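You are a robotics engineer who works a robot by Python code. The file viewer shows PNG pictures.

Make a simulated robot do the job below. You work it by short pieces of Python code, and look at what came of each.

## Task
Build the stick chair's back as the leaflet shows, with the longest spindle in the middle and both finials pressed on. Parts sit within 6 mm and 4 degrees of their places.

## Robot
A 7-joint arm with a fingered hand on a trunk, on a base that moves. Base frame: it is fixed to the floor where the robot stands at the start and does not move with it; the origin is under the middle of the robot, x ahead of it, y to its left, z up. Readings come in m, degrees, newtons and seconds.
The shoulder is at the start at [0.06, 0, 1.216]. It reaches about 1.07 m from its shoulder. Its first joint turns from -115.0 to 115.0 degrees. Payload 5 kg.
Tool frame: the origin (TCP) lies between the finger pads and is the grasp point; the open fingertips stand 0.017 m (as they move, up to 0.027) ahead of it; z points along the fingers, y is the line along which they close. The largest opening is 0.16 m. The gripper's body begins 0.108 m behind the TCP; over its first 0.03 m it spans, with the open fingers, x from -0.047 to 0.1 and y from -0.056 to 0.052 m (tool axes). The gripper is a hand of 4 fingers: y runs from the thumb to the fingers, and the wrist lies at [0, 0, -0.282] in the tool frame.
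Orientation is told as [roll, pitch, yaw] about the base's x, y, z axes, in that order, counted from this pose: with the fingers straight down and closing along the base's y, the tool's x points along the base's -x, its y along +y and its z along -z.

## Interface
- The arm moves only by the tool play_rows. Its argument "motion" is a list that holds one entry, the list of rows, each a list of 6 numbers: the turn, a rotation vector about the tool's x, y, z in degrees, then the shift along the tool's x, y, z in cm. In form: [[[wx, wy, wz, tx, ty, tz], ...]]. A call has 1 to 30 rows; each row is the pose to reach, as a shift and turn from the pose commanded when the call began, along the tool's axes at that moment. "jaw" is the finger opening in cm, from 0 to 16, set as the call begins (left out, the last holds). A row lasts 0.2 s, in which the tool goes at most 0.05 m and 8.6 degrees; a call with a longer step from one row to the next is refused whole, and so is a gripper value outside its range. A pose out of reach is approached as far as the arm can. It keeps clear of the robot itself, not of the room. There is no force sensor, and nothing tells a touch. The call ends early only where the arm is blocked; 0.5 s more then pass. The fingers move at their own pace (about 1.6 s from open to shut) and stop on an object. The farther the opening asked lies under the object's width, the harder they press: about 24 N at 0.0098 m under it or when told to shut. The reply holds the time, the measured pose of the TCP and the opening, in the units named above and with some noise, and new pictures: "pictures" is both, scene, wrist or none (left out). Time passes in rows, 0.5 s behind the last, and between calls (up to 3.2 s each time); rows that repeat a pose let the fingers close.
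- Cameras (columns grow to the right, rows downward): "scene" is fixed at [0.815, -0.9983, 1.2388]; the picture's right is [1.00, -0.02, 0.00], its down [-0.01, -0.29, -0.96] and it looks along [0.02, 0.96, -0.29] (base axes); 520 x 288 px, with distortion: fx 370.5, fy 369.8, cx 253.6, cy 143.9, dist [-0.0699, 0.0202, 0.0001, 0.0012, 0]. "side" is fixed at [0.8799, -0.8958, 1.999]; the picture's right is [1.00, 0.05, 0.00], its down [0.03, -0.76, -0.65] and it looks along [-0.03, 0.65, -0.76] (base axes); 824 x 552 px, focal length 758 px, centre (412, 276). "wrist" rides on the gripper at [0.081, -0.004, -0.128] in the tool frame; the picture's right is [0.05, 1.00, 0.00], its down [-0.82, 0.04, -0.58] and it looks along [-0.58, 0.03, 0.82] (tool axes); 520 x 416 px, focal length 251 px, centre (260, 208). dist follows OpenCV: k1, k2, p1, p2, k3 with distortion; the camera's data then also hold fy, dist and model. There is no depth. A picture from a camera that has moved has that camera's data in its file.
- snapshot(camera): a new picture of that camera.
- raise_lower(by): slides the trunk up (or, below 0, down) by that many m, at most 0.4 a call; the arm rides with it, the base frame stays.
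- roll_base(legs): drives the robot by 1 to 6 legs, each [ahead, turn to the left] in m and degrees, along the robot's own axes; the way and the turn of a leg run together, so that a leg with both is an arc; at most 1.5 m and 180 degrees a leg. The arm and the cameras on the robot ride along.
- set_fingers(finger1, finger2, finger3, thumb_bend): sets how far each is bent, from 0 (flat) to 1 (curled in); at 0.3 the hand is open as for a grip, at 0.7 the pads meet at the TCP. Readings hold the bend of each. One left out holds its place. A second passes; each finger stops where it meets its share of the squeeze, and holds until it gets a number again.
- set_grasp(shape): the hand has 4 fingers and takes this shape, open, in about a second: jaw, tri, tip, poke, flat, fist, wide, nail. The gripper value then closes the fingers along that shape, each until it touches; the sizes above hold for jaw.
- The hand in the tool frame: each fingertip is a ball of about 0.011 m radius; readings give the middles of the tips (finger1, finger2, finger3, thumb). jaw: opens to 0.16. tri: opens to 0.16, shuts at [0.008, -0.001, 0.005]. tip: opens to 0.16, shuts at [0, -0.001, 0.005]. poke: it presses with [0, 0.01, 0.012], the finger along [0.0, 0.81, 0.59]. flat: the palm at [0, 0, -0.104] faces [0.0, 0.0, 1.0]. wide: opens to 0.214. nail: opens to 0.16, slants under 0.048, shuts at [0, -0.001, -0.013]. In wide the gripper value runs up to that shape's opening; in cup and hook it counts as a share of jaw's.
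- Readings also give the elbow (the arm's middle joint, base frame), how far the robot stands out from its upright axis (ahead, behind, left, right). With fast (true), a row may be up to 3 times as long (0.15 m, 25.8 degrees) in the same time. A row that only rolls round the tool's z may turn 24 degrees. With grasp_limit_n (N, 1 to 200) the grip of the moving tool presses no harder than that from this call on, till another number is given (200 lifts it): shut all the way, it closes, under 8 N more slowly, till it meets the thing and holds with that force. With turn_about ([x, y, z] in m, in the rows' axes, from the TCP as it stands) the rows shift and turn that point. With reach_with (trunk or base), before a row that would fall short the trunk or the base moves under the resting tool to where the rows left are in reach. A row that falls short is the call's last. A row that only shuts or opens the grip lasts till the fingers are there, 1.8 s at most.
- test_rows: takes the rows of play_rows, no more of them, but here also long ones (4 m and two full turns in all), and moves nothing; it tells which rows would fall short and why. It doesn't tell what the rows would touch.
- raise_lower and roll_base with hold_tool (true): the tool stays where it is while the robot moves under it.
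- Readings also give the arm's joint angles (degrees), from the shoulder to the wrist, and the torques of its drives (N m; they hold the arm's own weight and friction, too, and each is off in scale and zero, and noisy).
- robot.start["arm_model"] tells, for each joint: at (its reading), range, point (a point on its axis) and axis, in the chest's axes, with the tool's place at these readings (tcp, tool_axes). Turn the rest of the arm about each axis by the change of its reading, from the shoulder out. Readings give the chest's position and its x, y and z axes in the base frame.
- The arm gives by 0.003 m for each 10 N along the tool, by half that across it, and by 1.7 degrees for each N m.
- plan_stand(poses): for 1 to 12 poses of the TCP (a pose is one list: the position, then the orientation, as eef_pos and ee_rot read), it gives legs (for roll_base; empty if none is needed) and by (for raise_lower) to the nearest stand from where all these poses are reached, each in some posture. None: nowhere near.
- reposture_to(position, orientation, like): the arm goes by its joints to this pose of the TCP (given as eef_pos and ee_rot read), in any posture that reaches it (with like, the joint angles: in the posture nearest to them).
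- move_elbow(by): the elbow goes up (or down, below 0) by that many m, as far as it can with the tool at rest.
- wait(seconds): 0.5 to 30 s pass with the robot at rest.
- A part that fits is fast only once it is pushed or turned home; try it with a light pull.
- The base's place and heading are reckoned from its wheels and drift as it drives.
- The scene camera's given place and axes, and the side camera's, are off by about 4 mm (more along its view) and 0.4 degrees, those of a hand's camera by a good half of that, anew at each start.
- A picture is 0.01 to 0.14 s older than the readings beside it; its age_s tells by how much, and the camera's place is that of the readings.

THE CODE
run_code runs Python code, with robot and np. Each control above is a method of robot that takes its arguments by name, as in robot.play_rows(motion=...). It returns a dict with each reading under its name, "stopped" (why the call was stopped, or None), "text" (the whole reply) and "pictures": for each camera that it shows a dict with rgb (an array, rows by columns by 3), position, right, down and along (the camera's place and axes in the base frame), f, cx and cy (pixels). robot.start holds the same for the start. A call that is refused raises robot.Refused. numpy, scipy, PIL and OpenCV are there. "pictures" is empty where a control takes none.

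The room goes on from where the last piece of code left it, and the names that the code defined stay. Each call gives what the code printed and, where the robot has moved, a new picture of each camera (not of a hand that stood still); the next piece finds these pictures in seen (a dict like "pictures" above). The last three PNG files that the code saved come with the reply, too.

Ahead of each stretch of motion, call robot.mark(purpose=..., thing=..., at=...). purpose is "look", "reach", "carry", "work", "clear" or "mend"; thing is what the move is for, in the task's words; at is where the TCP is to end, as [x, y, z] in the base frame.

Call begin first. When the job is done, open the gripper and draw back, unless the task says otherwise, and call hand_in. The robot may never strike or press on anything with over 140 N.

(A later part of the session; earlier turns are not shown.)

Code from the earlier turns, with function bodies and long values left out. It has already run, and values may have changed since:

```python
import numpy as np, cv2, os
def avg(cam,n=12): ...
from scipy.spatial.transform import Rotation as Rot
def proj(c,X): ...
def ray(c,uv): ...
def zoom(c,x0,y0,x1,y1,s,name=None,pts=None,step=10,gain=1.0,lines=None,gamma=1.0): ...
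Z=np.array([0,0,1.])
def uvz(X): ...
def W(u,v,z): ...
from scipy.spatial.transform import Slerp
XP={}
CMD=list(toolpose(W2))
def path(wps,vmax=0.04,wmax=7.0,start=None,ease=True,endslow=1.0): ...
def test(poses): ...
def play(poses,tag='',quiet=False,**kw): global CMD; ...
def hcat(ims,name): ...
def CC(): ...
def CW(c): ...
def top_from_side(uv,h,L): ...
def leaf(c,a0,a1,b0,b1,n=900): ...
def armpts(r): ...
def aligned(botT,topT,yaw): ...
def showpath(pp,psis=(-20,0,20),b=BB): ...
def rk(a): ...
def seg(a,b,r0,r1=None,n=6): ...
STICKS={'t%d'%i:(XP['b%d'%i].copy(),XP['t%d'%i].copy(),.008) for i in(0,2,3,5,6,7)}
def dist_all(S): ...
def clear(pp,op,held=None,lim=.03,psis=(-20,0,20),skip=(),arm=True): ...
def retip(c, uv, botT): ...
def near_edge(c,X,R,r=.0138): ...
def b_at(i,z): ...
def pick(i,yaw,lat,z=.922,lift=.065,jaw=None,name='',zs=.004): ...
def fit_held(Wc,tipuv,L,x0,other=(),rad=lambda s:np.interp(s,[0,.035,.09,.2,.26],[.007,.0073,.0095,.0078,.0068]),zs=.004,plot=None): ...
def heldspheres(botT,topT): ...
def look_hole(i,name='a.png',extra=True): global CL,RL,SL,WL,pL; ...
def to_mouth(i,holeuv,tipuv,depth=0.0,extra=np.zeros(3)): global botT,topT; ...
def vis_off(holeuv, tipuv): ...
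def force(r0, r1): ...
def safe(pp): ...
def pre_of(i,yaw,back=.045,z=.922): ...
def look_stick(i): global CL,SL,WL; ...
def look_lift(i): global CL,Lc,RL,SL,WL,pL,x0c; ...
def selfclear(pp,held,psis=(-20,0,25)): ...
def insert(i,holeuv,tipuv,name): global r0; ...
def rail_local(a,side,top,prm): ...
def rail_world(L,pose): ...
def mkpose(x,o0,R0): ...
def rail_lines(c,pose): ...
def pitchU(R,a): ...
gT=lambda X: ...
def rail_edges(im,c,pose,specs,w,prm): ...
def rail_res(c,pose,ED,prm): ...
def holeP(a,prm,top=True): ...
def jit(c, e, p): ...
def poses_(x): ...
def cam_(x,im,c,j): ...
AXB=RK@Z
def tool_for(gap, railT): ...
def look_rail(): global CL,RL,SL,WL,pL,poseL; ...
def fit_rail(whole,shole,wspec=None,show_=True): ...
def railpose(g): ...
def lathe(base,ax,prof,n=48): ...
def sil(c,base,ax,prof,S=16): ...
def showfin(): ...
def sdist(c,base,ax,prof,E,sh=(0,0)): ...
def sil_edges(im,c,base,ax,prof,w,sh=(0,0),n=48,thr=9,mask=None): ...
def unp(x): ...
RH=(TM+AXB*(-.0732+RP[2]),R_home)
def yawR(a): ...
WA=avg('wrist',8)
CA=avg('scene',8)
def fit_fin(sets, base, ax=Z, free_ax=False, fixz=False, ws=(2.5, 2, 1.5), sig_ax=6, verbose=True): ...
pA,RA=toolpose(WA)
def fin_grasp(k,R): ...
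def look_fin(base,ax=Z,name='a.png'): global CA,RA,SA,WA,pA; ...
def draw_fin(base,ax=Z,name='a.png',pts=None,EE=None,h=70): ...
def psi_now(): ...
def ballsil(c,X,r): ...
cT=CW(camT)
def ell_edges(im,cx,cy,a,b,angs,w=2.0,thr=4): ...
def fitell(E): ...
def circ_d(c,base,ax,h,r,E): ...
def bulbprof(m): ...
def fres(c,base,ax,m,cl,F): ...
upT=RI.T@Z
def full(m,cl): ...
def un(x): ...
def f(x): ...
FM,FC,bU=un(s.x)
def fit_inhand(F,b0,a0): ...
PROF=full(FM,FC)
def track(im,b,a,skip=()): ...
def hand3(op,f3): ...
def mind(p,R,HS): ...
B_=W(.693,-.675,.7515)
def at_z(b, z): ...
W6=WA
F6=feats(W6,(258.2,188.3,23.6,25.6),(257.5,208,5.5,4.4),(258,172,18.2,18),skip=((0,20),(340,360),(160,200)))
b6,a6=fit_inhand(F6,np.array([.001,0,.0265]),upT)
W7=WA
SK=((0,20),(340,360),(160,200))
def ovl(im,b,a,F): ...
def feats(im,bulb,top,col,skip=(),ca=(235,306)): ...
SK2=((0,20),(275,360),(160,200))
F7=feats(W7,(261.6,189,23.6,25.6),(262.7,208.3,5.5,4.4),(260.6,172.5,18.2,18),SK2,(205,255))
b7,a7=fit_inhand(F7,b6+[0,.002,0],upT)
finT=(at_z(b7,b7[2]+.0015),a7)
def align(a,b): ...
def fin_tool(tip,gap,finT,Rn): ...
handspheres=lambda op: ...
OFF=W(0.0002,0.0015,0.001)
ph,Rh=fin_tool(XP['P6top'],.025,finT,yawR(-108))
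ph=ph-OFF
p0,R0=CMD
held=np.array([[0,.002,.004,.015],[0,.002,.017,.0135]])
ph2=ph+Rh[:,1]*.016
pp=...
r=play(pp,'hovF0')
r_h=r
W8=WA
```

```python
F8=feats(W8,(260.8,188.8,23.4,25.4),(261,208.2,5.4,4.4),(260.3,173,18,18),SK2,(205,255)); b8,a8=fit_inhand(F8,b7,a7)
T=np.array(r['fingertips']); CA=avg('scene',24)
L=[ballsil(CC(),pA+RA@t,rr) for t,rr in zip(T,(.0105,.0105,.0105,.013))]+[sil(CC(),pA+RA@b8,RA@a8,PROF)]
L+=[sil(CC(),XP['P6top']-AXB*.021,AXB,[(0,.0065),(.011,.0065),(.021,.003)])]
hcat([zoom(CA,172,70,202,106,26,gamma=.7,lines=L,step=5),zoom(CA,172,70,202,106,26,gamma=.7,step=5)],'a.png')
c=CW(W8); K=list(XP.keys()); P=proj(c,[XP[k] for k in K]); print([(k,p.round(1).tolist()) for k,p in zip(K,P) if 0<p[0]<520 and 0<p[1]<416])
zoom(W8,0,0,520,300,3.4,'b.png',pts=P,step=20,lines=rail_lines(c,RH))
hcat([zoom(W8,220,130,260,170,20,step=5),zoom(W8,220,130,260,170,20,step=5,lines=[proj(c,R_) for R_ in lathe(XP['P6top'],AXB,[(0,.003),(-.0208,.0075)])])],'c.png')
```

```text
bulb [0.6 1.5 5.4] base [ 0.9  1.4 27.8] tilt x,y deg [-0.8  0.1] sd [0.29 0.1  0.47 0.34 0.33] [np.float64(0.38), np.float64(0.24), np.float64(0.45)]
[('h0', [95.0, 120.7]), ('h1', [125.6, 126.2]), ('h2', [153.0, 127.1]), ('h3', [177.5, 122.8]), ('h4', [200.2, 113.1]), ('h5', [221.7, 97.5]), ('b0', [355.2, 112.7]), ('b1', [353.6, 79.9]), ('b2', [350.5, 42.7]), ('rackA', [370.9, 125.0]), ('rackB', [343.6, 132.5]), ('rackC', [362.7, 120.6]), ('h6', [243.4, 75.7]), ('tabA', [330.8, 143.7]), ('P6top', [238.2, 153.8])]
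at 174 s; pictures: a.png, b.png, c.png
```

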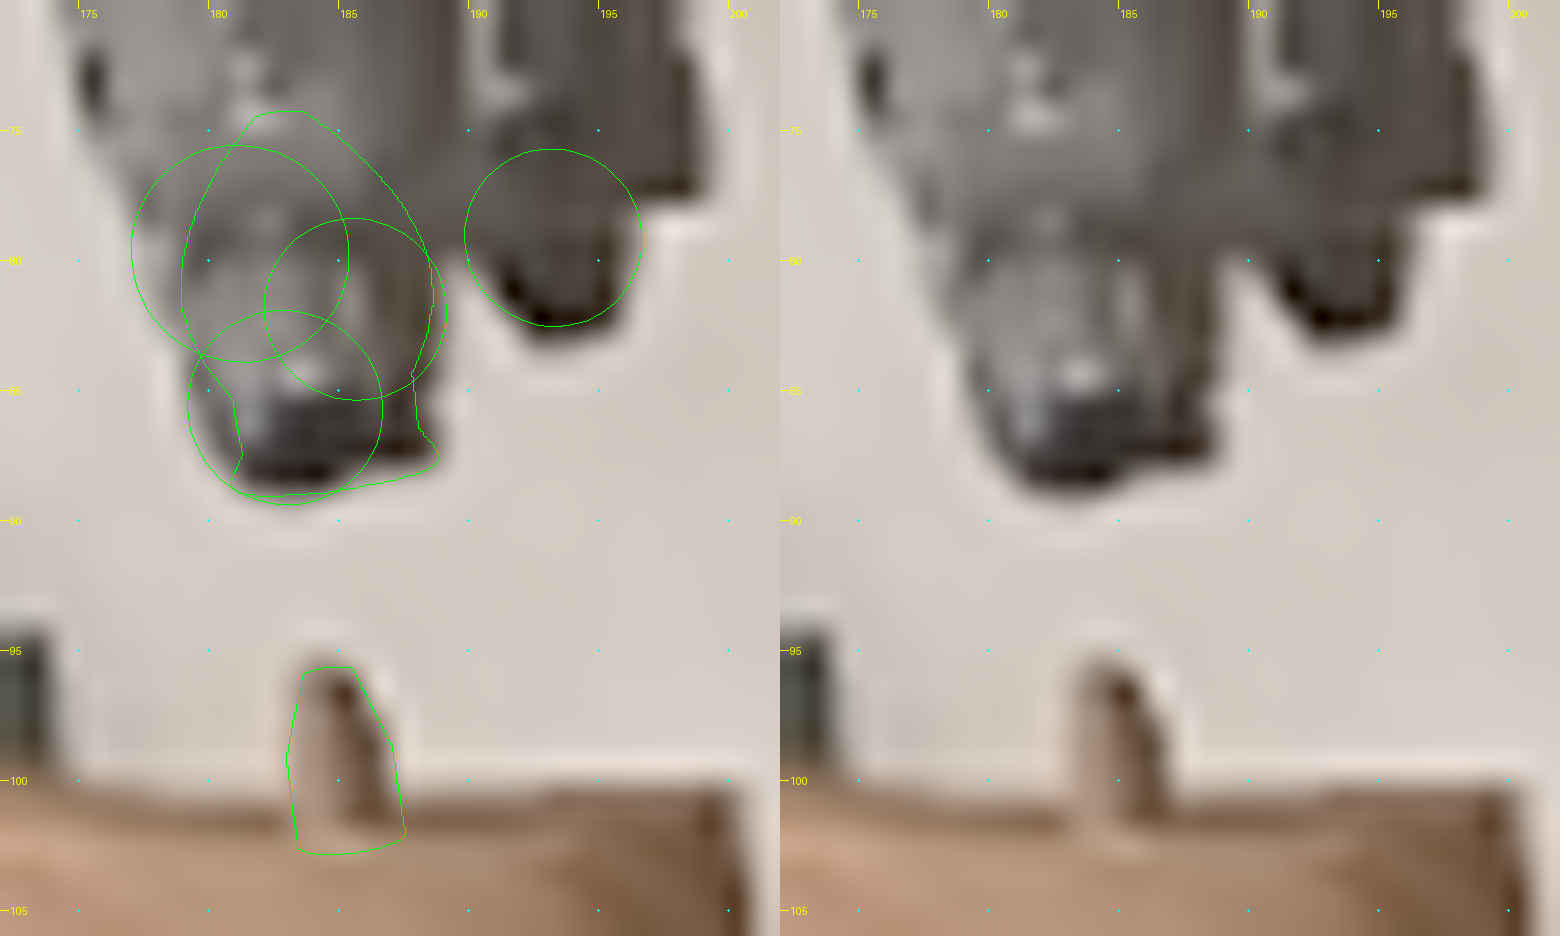

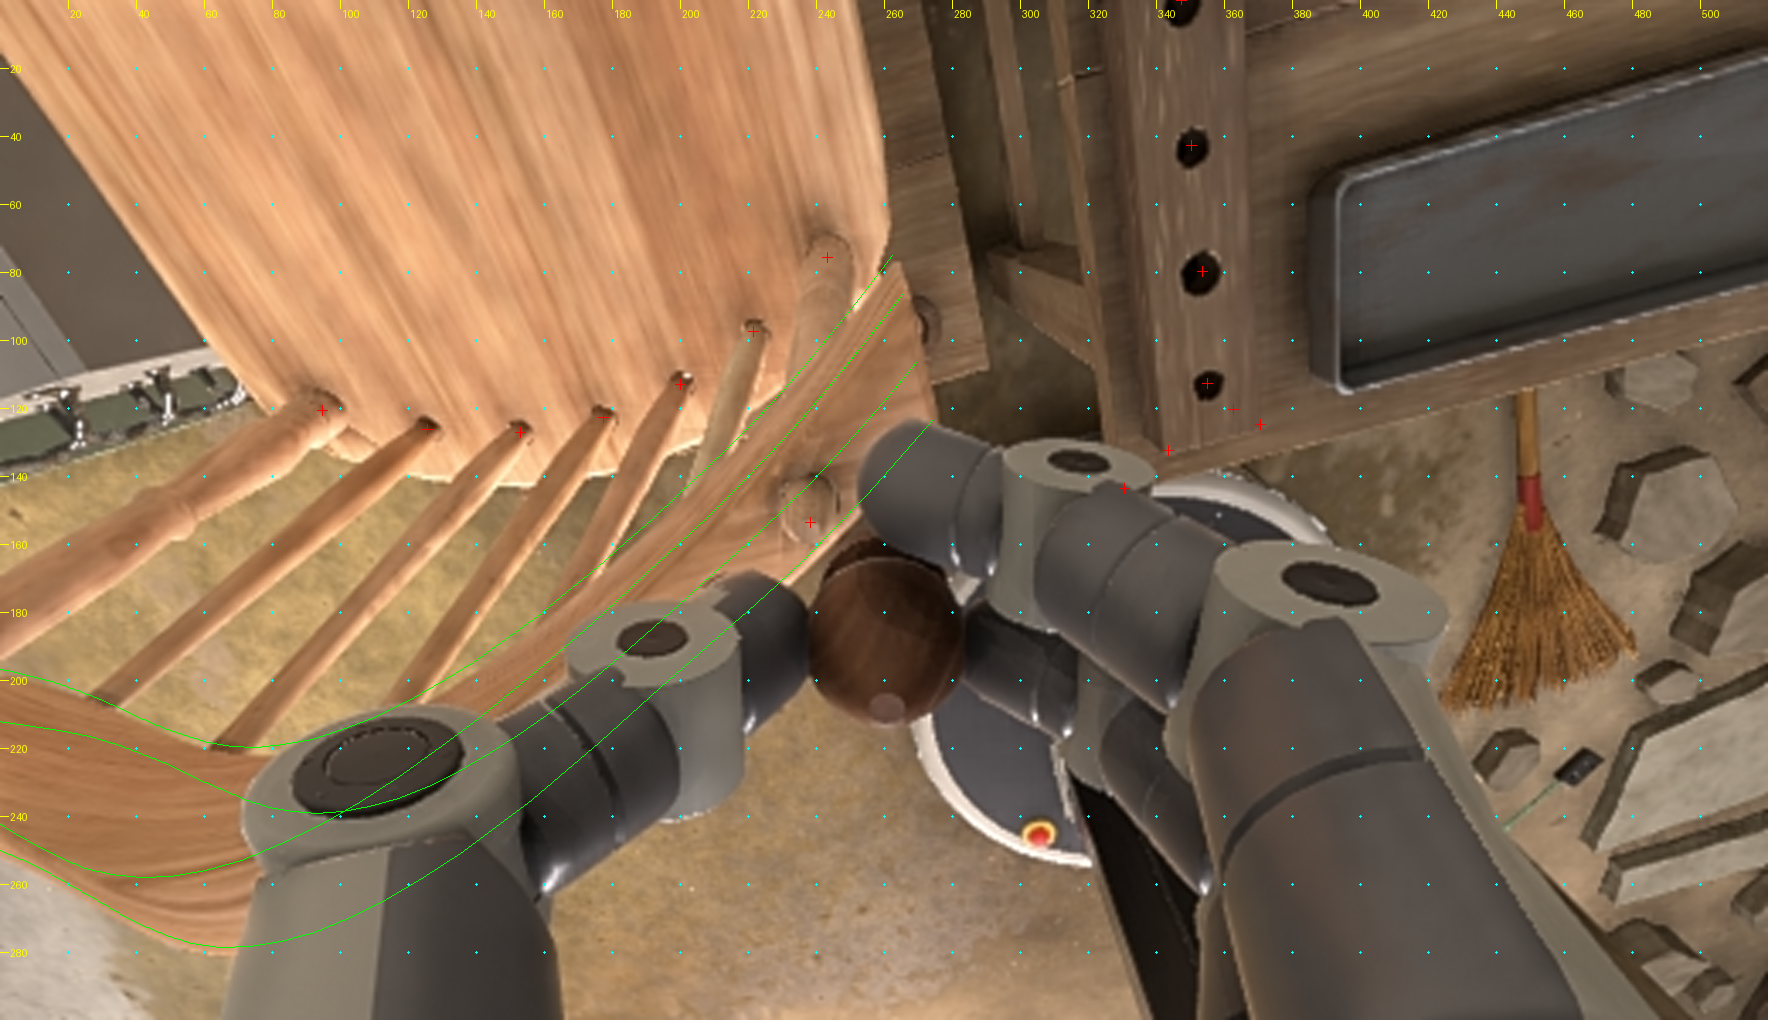

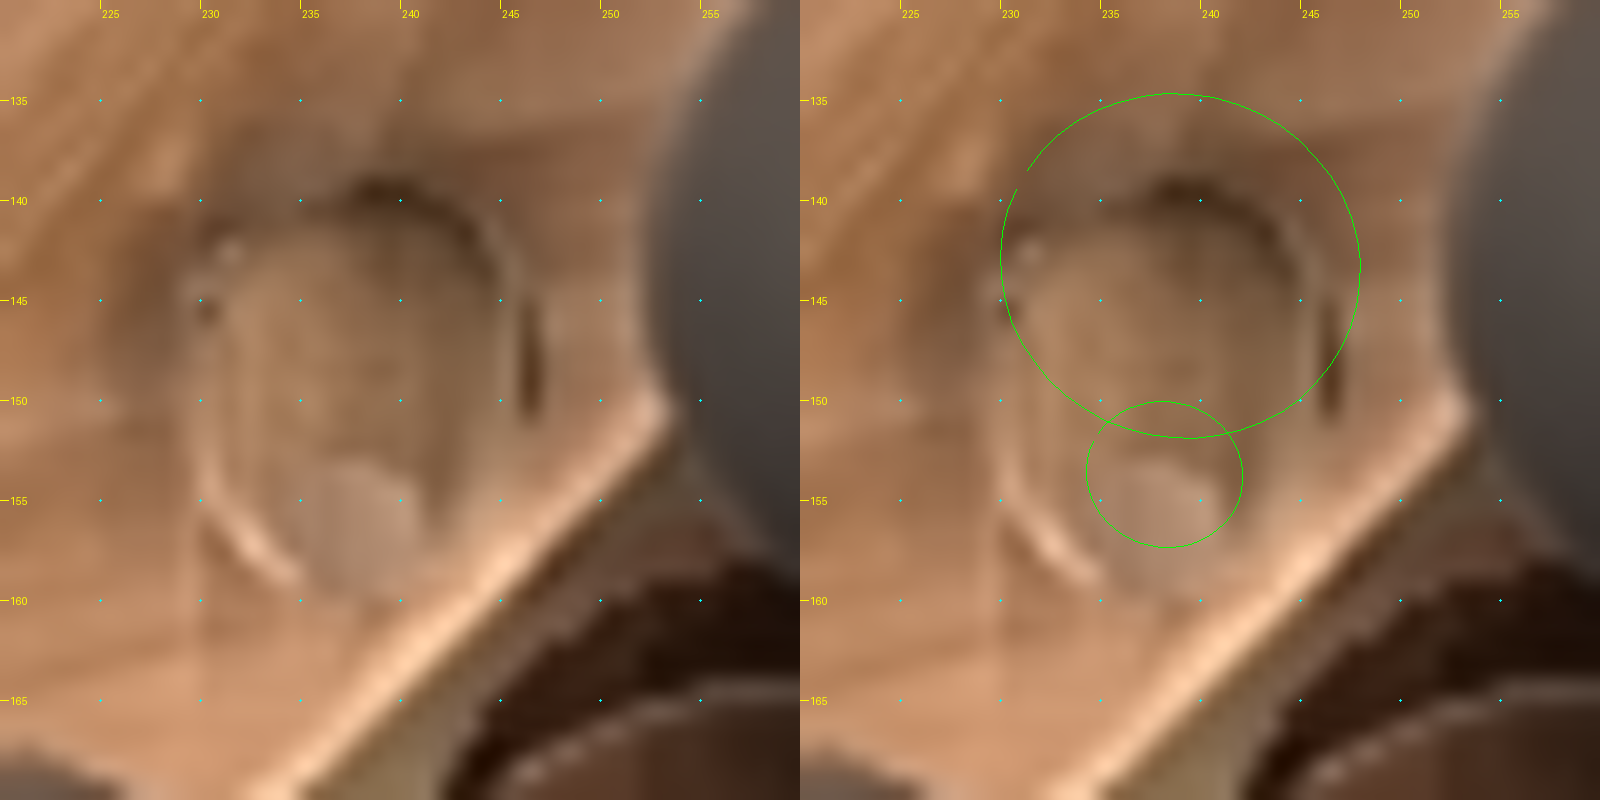

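```python
c=CW(W8); d=ray(c,(237.5,156.5)); tipW=c['position']+d*((XP['P6top'][2]+.0005-c['position'][2])/d[2]); print((RA.T@(tipW-XP['P6top'])*1000).round(1))
tip=XP['P6top']+.6*(tipW-XP['P6top']); finT=(at_z(b8,b8[2]+.0003),a8)
dp=pA-CMD[0]; dR=RA@CMD[1].T   # hand as it stands, against the command
def fin_cmd(gap):
    p,R=fin_tool(tip,gap,finT,RA); return p-dp,dR.T@R
pe,Re=fin_cmd(.008); print(uvz(pe-CMD[0])*1000, Rot.from_matrix(Re@CMD[1].T).magnitude()*57.3)
mid=lambda k:(CMD[0]+(fin_cmd(.016)[0]-CMD[0])*k,Slerp([0,1],Rot.from_matrix([CMD[1],Re]))(k).as_matrix())
pp=[mid(.4),mid(.9)]+[fin_cmd(g) for g in(.010,.005,.001,-.003,-.007,-.010)]
safe(pp); r=play(pp,'onF0'); print(r['bend'],force(r_h,r)); r_on=r
look_fin(B_); W9=WA
def scn(name='a.png',box=(172,76,202,112),extra=None):
    T=np.array(last['fingertips']); L=[sil(CC(),pA+RA@finT[0],RA@finT[1],PROF),sil(CC(),tip-AXB*.0208,AXB,PROF)]
    hcat([zoom(CA,*box,22,gamma=.7,lines=L,step=5),zoom(CA,*box,22,gamma=.7,step=0),zoom(WA,215,130,305,230,7,gamma=.7,lines=[sil(cT,b8,a8,PROF),proj(cT,lathe(b8,a8,PROF)[-1])])],name)
scn()
```

```text
[-2.  -0.5 -0.7]
[  5.9724  14.8959 -18.0945] 2.3366514395686617
stopped None t 176.1 pos [0.6345, 0.1714, 1.0642] uvz [ 0.5782 -0.3124  1.0642] rot [-1.5, 4.6, -154.4] open 0.0171 
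 q [-73.6, 90.9, -107.0, 103.4, 43.3, 128.6, 33.1] tq [-0.99, -25.21, -16.69, 0.26, 0.19, 0.05, -0.25] 
 tips [[0.0307, 0.0042, 0.0039], [-0.0002, 0.0218, 0.0061], [-0.0298, 0.0943, 0.0047], [0.0003, -0.0245, 0.0038]] chest [0.3654, -0.3778, 1.2248] base [0.3667, -0.378, 44.2]
 err uvz mm [0.49 3.61 0.61] rot uvz deg [-0.06 -0.07  0.12] 
[0.72, 0.64, 0.27, 0.64] [ 1.3  0.1 -0.2]
at 176 s; pictures: scene, wrist, side, a.png
```

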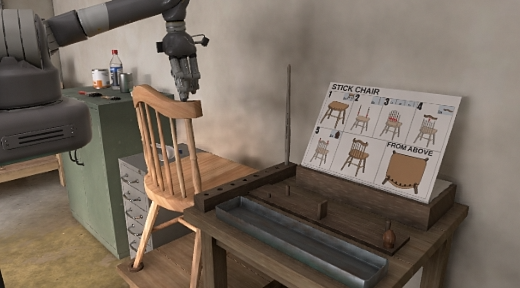

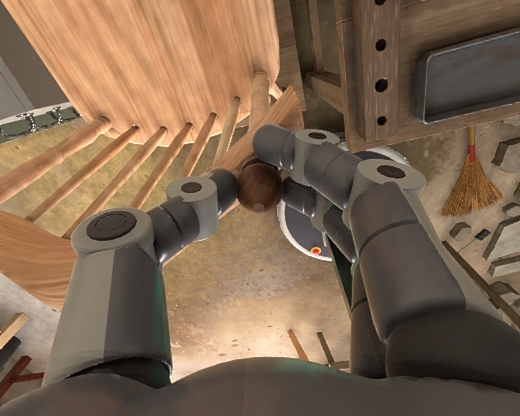

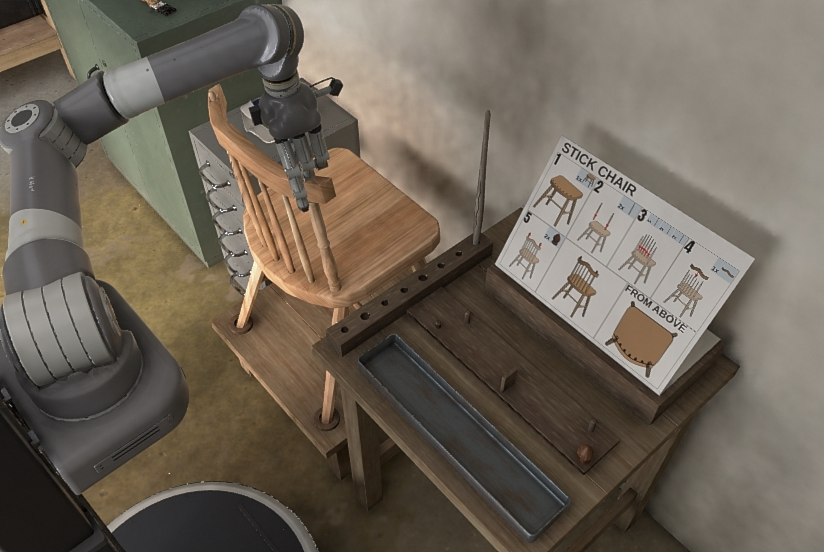

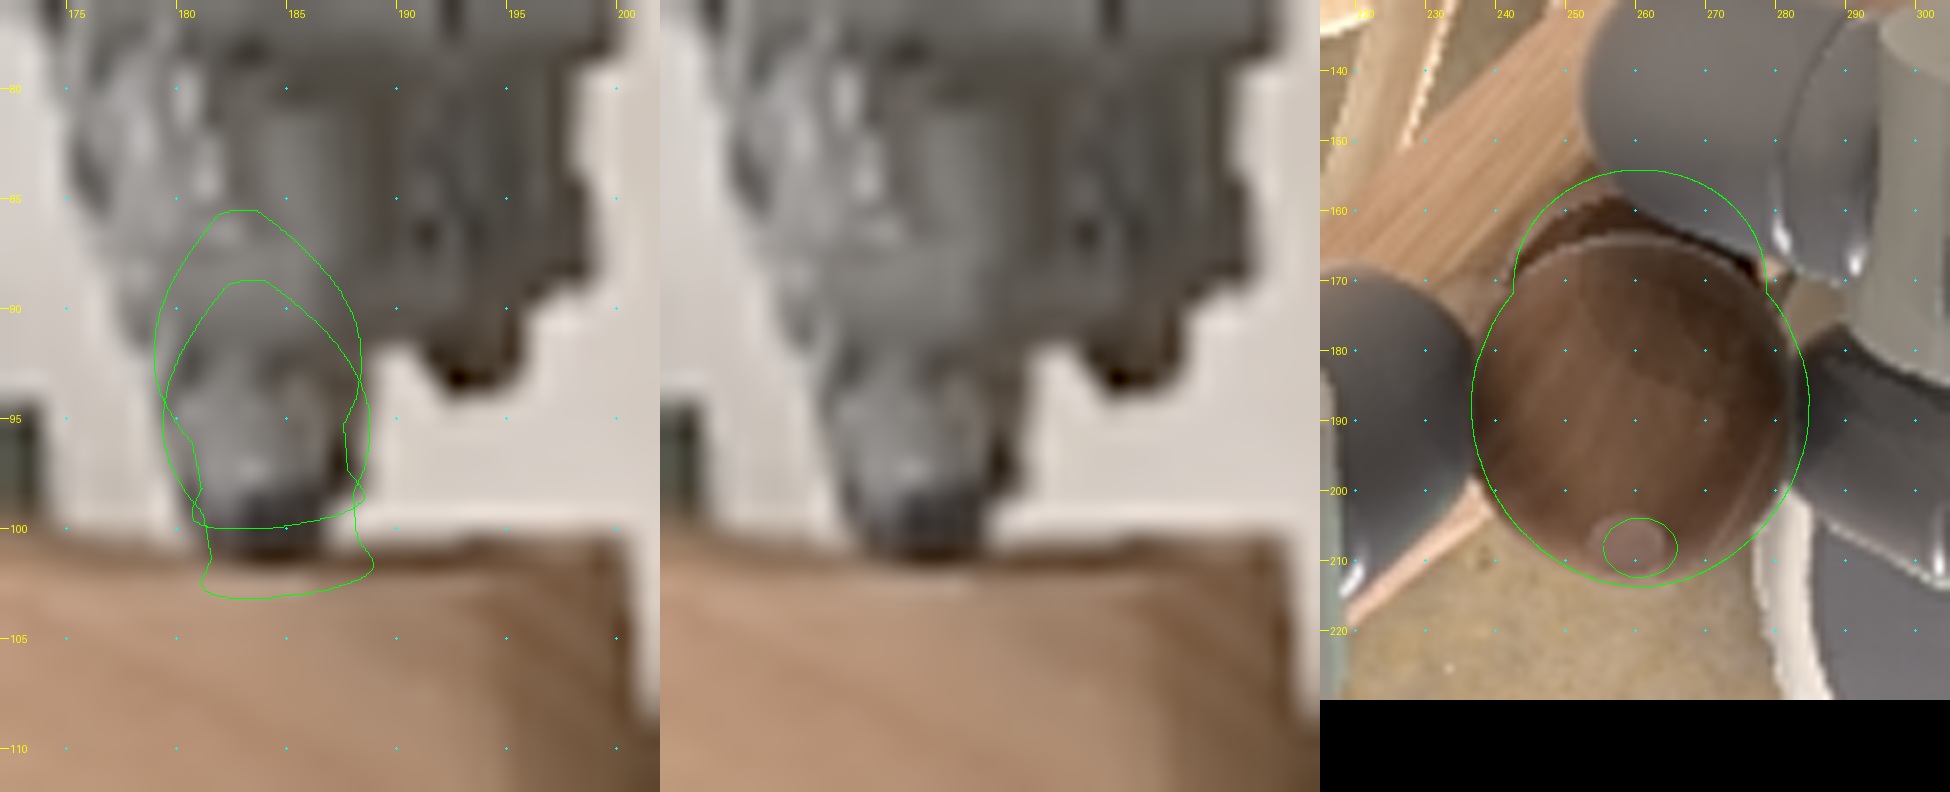

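```python
p0,R0=CMD
pp=[(p0-AXB*d,R0) for d in(.0005,.002,.005,.008,.011,.013,.014)]
safe(pp); robot.mark(purpose='work',thing='finial',at=[float(x) for x in pp[-1][0]])
r=play(pp,'pressF0',grasp_limit_n=200); print(r['bend'],force(r_on,r)); r_p1=r
look_fin(B_); W10=WA; scn()
print('gap by hand',(pA+RA@finT[0]-tip)@AXB)
```

```text
stopped None t 178.0 pos [0.6355, 0.1714, 1.053] uvz [ 0.579  -0.3131  1.053 ] rot [-1.8, 4.8, -154.6] open 0.0161 
 q [-73.3, 91.7, -107.2, 103.6, 44.0, 128.9, 32.8] tq [0.28, -21.87, -12.64, 1.28, -0.33, -0.44, -0.37] 
 tips [[0.0301, -0.0075, -0.002], [-0.0005, 0.0239, 0.0061], [-0.0293, 0.0966, 0.0041], [-0.0004, -0.0205, 0.0032]] chest [0.3662, -0.3774, 1.2169] base [0.3667, -0.378, 44.2]
 err uvz mm [0.3  1.43 3.89] rot uvz deg [ 0.04 -0.49  0.02] 
[0.77, 0.63, 0.26, 0.64] [0.3 2.5 9. ]
gap by hand -0.021727596058024098
at 178 s; pictures: scene, wrist, side, a.png
```

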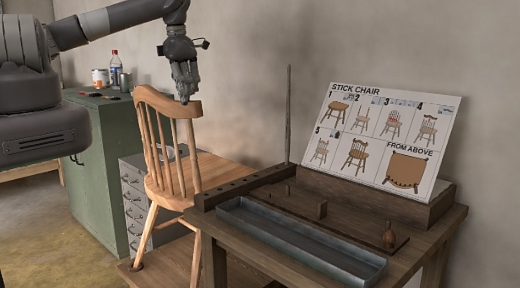

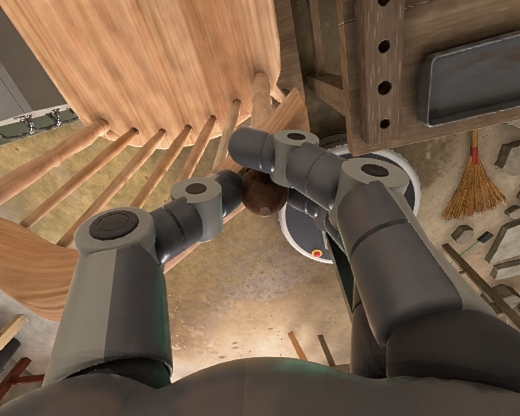

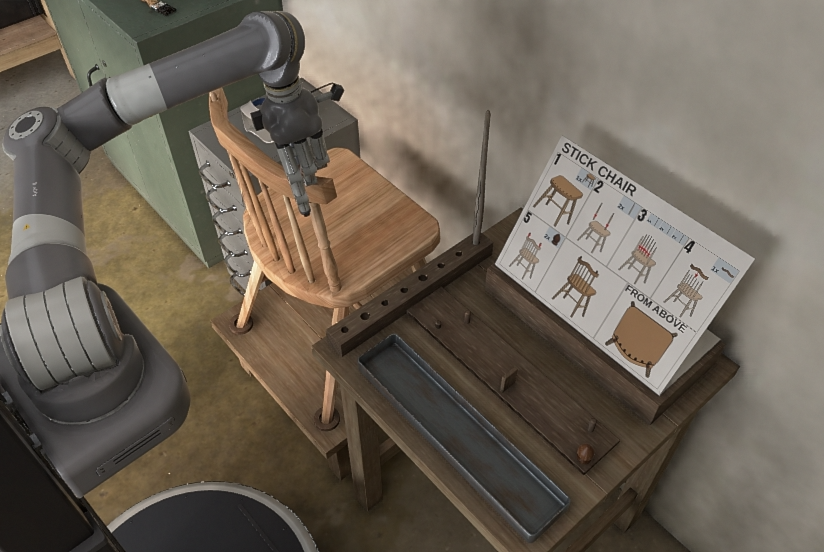

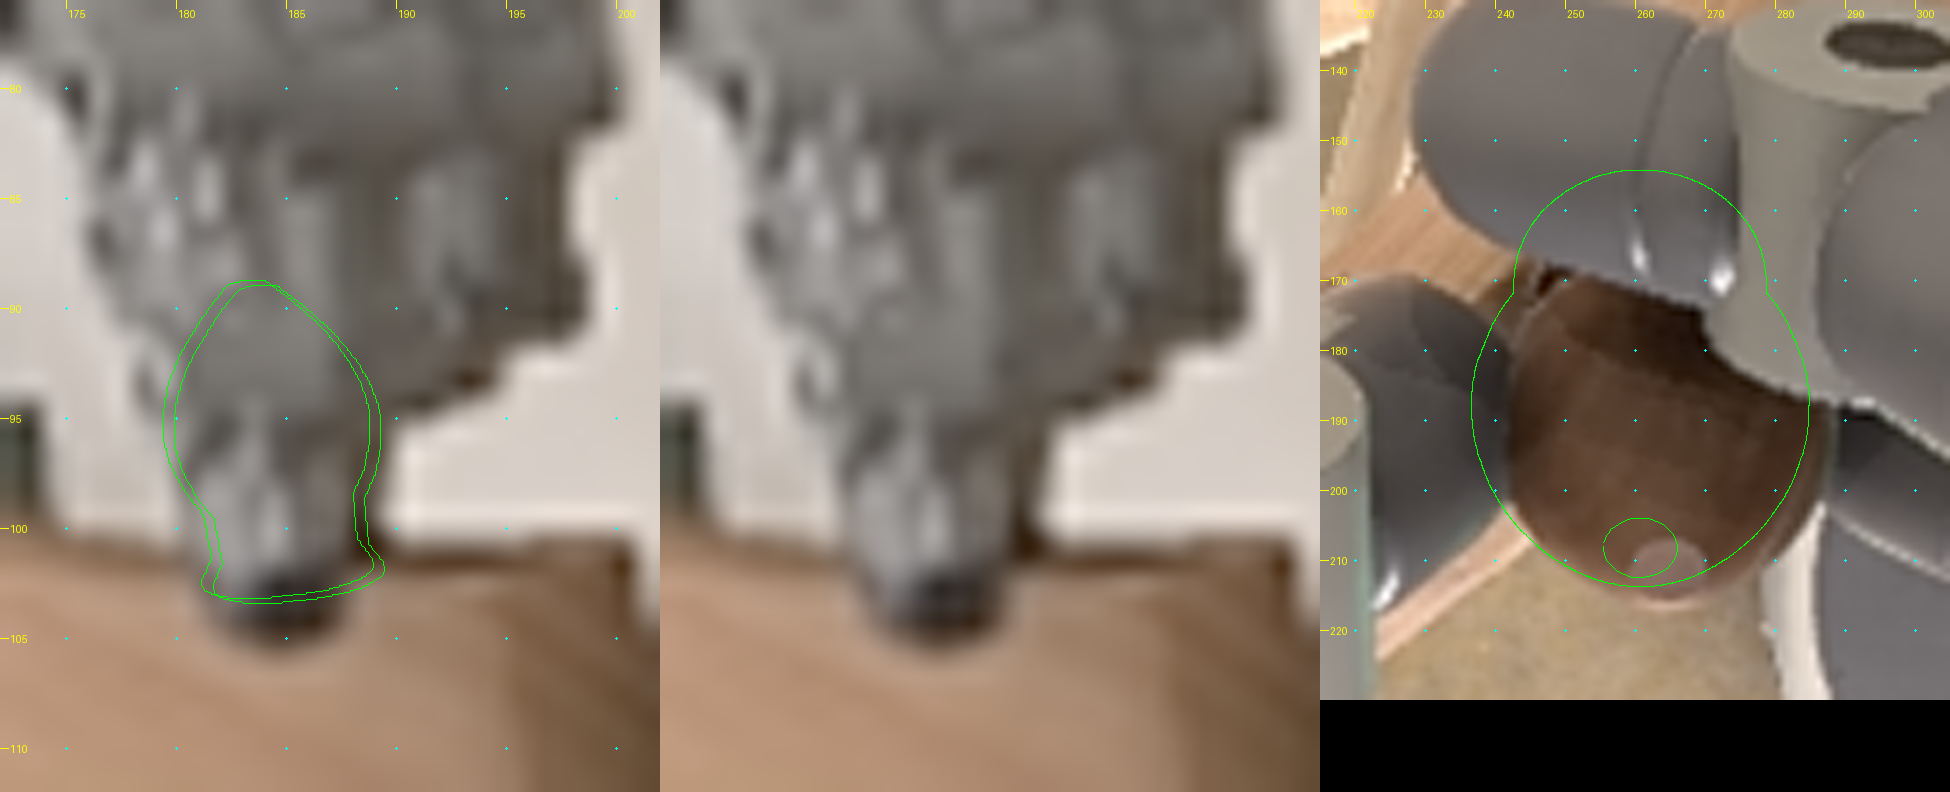

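```python
p0,R0=CMD
pp=[(p0-AXB*d,R0) for d in(.002,.004,.0055)]
safe(pp); r=play(pp,'pressF0b'); print(r['bend'],force(r_on,r)); r_p2=r
look_fin(B_); W11=WA; scn()
print('gap by hand',(pA+RA@finT[0]-tip)@AXB)
hcat([zoom(x,225,160,305,230,11,gamma=.6) for x in(W10,W11)],'b.png')
```

```text
stopped None t 178.8 pos [0.6356, 0.1704, 1.0494] uvz [ 0.5783 -0.3139  1.0494] rot [-1.5, 4.6, -154.6] open 0.0145 
 q [-73.3, 92.2, -107.0, 103.5, 44.4, 128.8, 33.1] tq [-0.78, -22.35, -12.45, 0.76, 0.12, 0.05, -0.34] 
 tips [[0.0301, -0.0075, -0.002], [-0.0001, 0.0215, 0.0062], [-0.0308, 0.0946, 0.0039], [-0.0004, -0.0205, 0.0032]] chest [0.3661, -0.3775, 1.217] base [0.3667, -0.378, 44.2]
 err uvz mm [-0.43  2.32  4.81] rot uvz deg [-0.2  -0.29 -0.11] 
[0.77, 0.64, 0.27, 0.65] [0.8 0.5 8.9]
gap by hand -0.02623308365994343
at 179 s; pictures: scene, wrist, side, a.png, b.png
```

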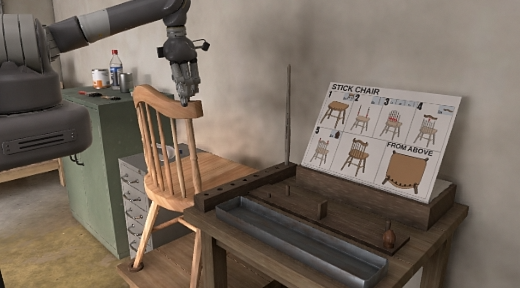

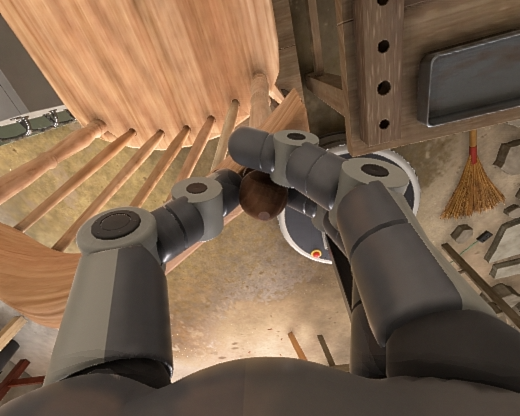

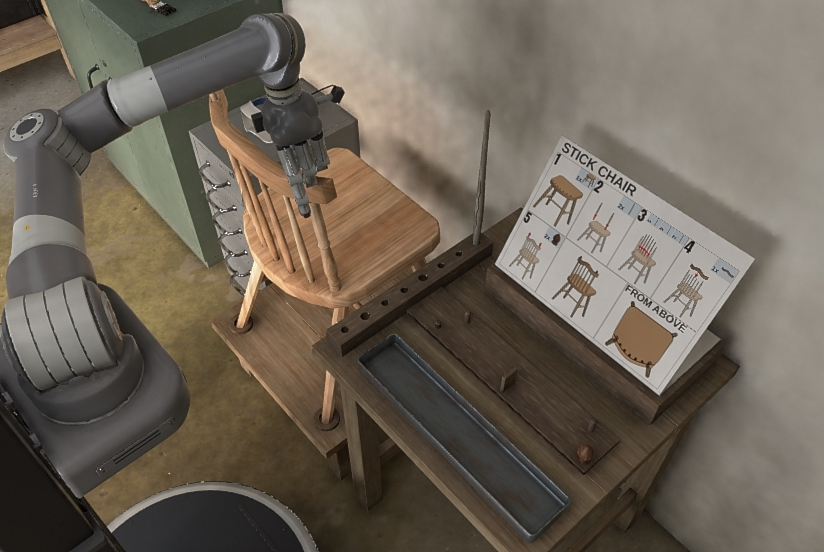

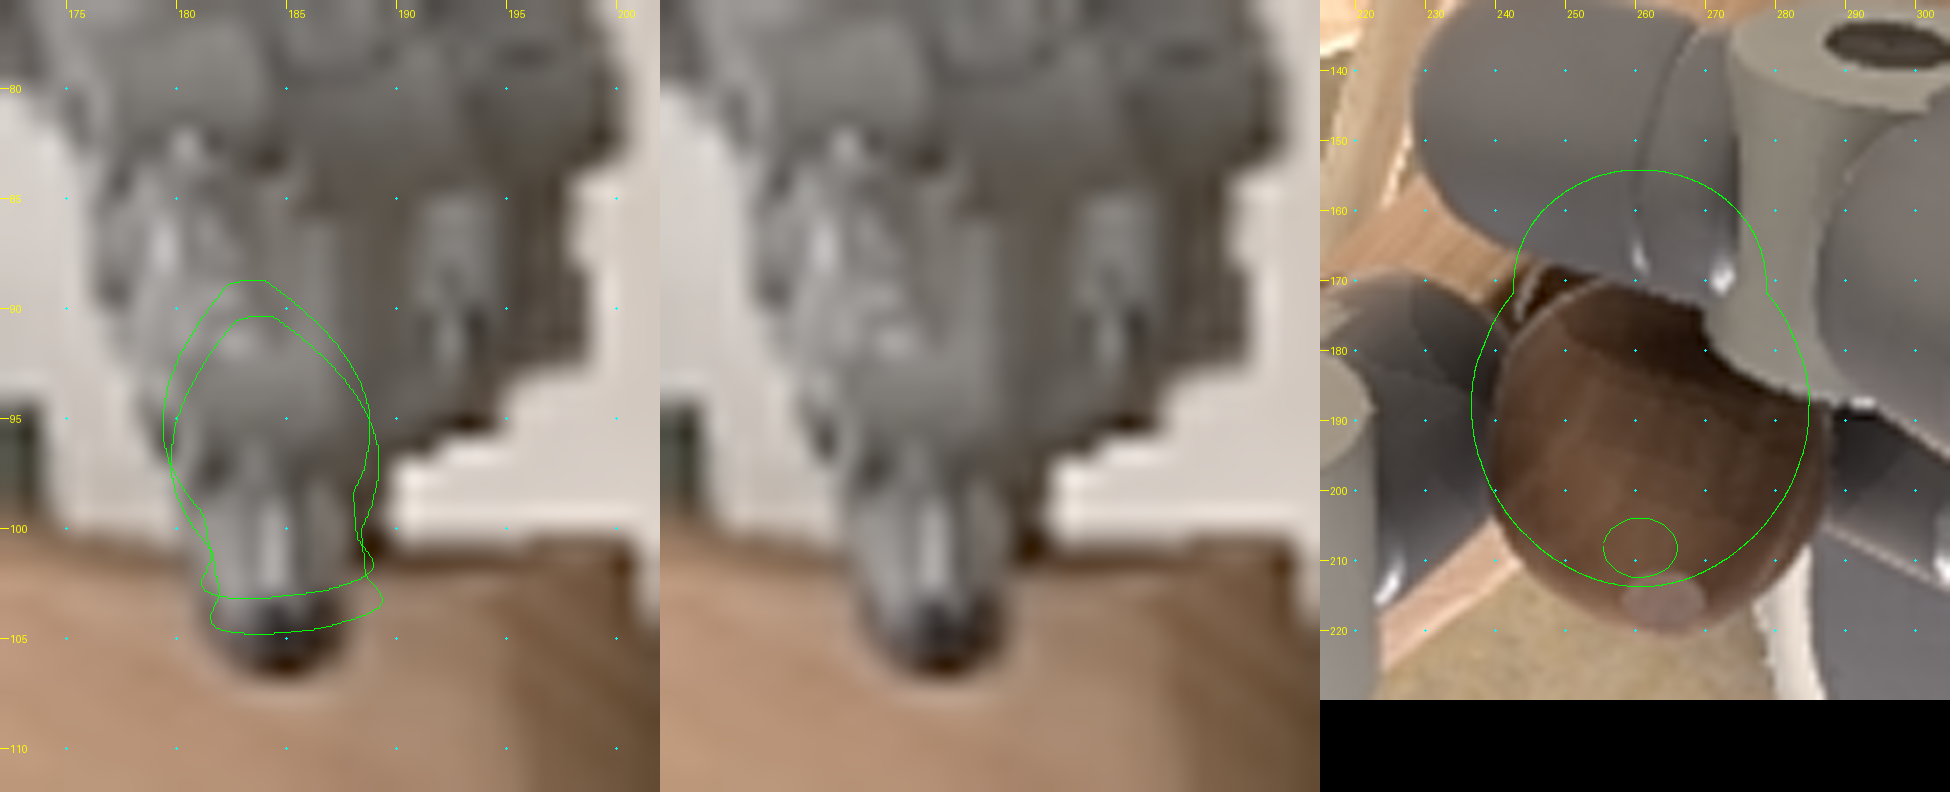

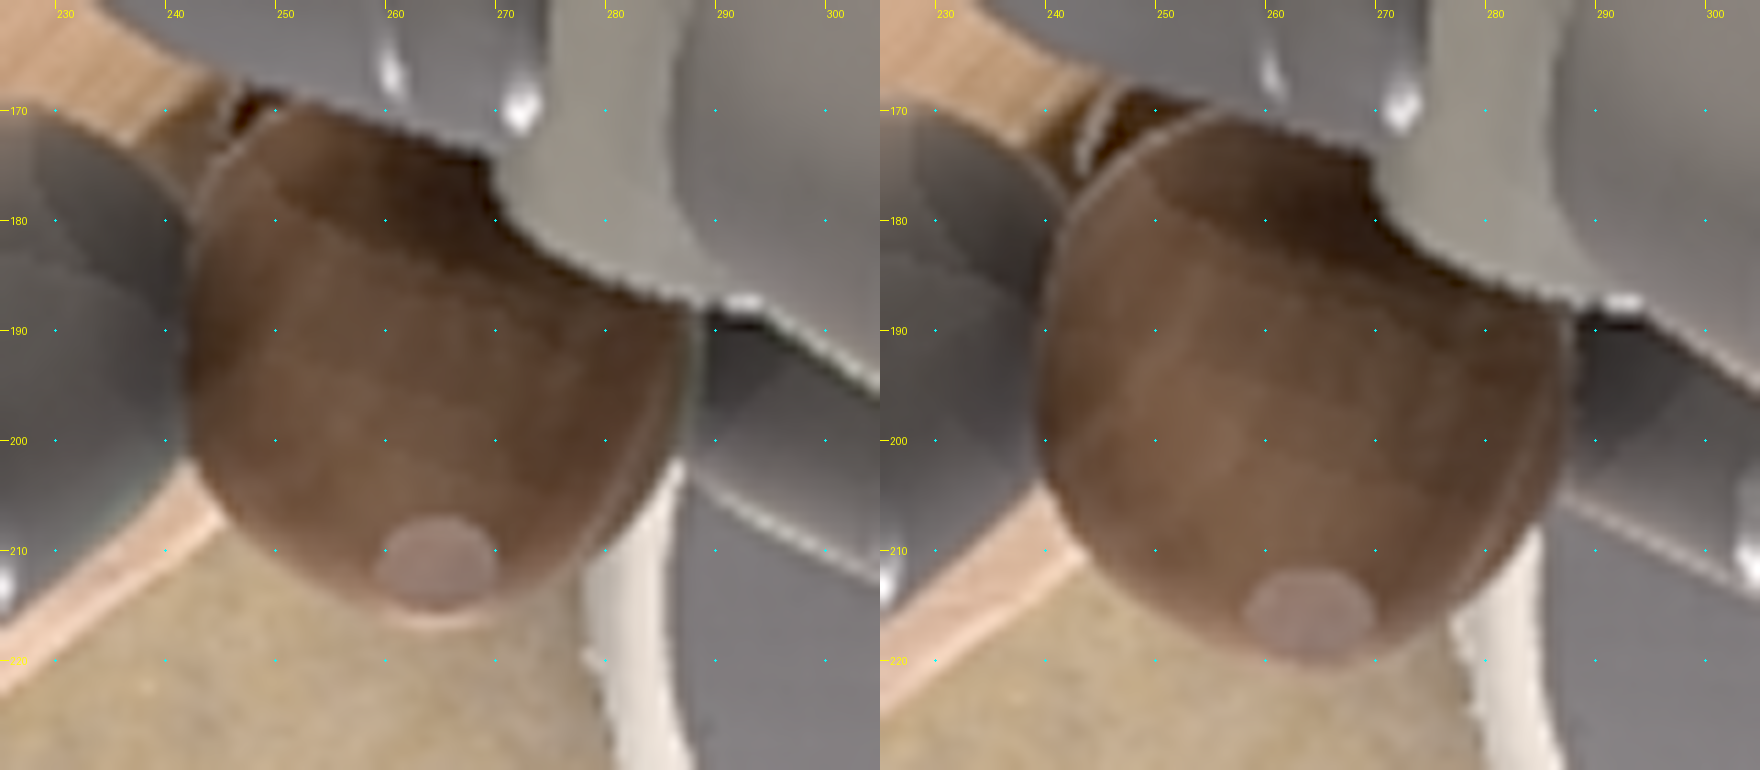

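```python
p0,R0=CMD; C11=CA
pp=[(p0+AXB*d,R0) for d in(.003,.006,.008)]
safe(pp); robot.mark(purpose='work',thing='finial',at=[float(x) for x in pp[-1][0]])
r=play(pp,'pullF0'); print(r['bend'],force(r_on,r)); r_p3=r
look_fin(B_); W12b=WA; scn()
print('gap by hand',(pA+RA@finT[0]-tip)@AXB)
hcat([zoom(x,195,140,325,270,7,gamma=.6) for x in(W11,W12b)],'b.png')
```

```text
stopped None t 179.5 pos [0.6371, 0.1716, 1.051] uvz [ 0.5803 -0.3141  1.051 ] rot [-1.3, 4.5, -154.6] open 0.014 
 q [-73.4, 91.8, -106.9, 103.4, 43.9, 128.8, 33.1] tq [-0.8, -27.52, -18.46, 0.44, 0.12, 0.09, -0.33] 
 tips [[0.0301, -0.0075, -0.002], [-0.0001, 0.0215, 0.0062], [-0.0308, 0.0946, 0.0039], [0.0004, -0.0209, 0.0036]] chest [0.3659, -0.3768, 1.2156] base [0.3667, -0.378, 44.2]
 err uvz mm [ 0.62  2.15 -0.43] rot uvz deg [-0.31 -0.06 -0.12] 
[0.77, 0.64, 0.27, 0.65] [ 0.7  0.2 -5.3]
gap by hand -0.02354572802836301
at 180 s; pictures: scene, wrist, side, a.png, b.png
```

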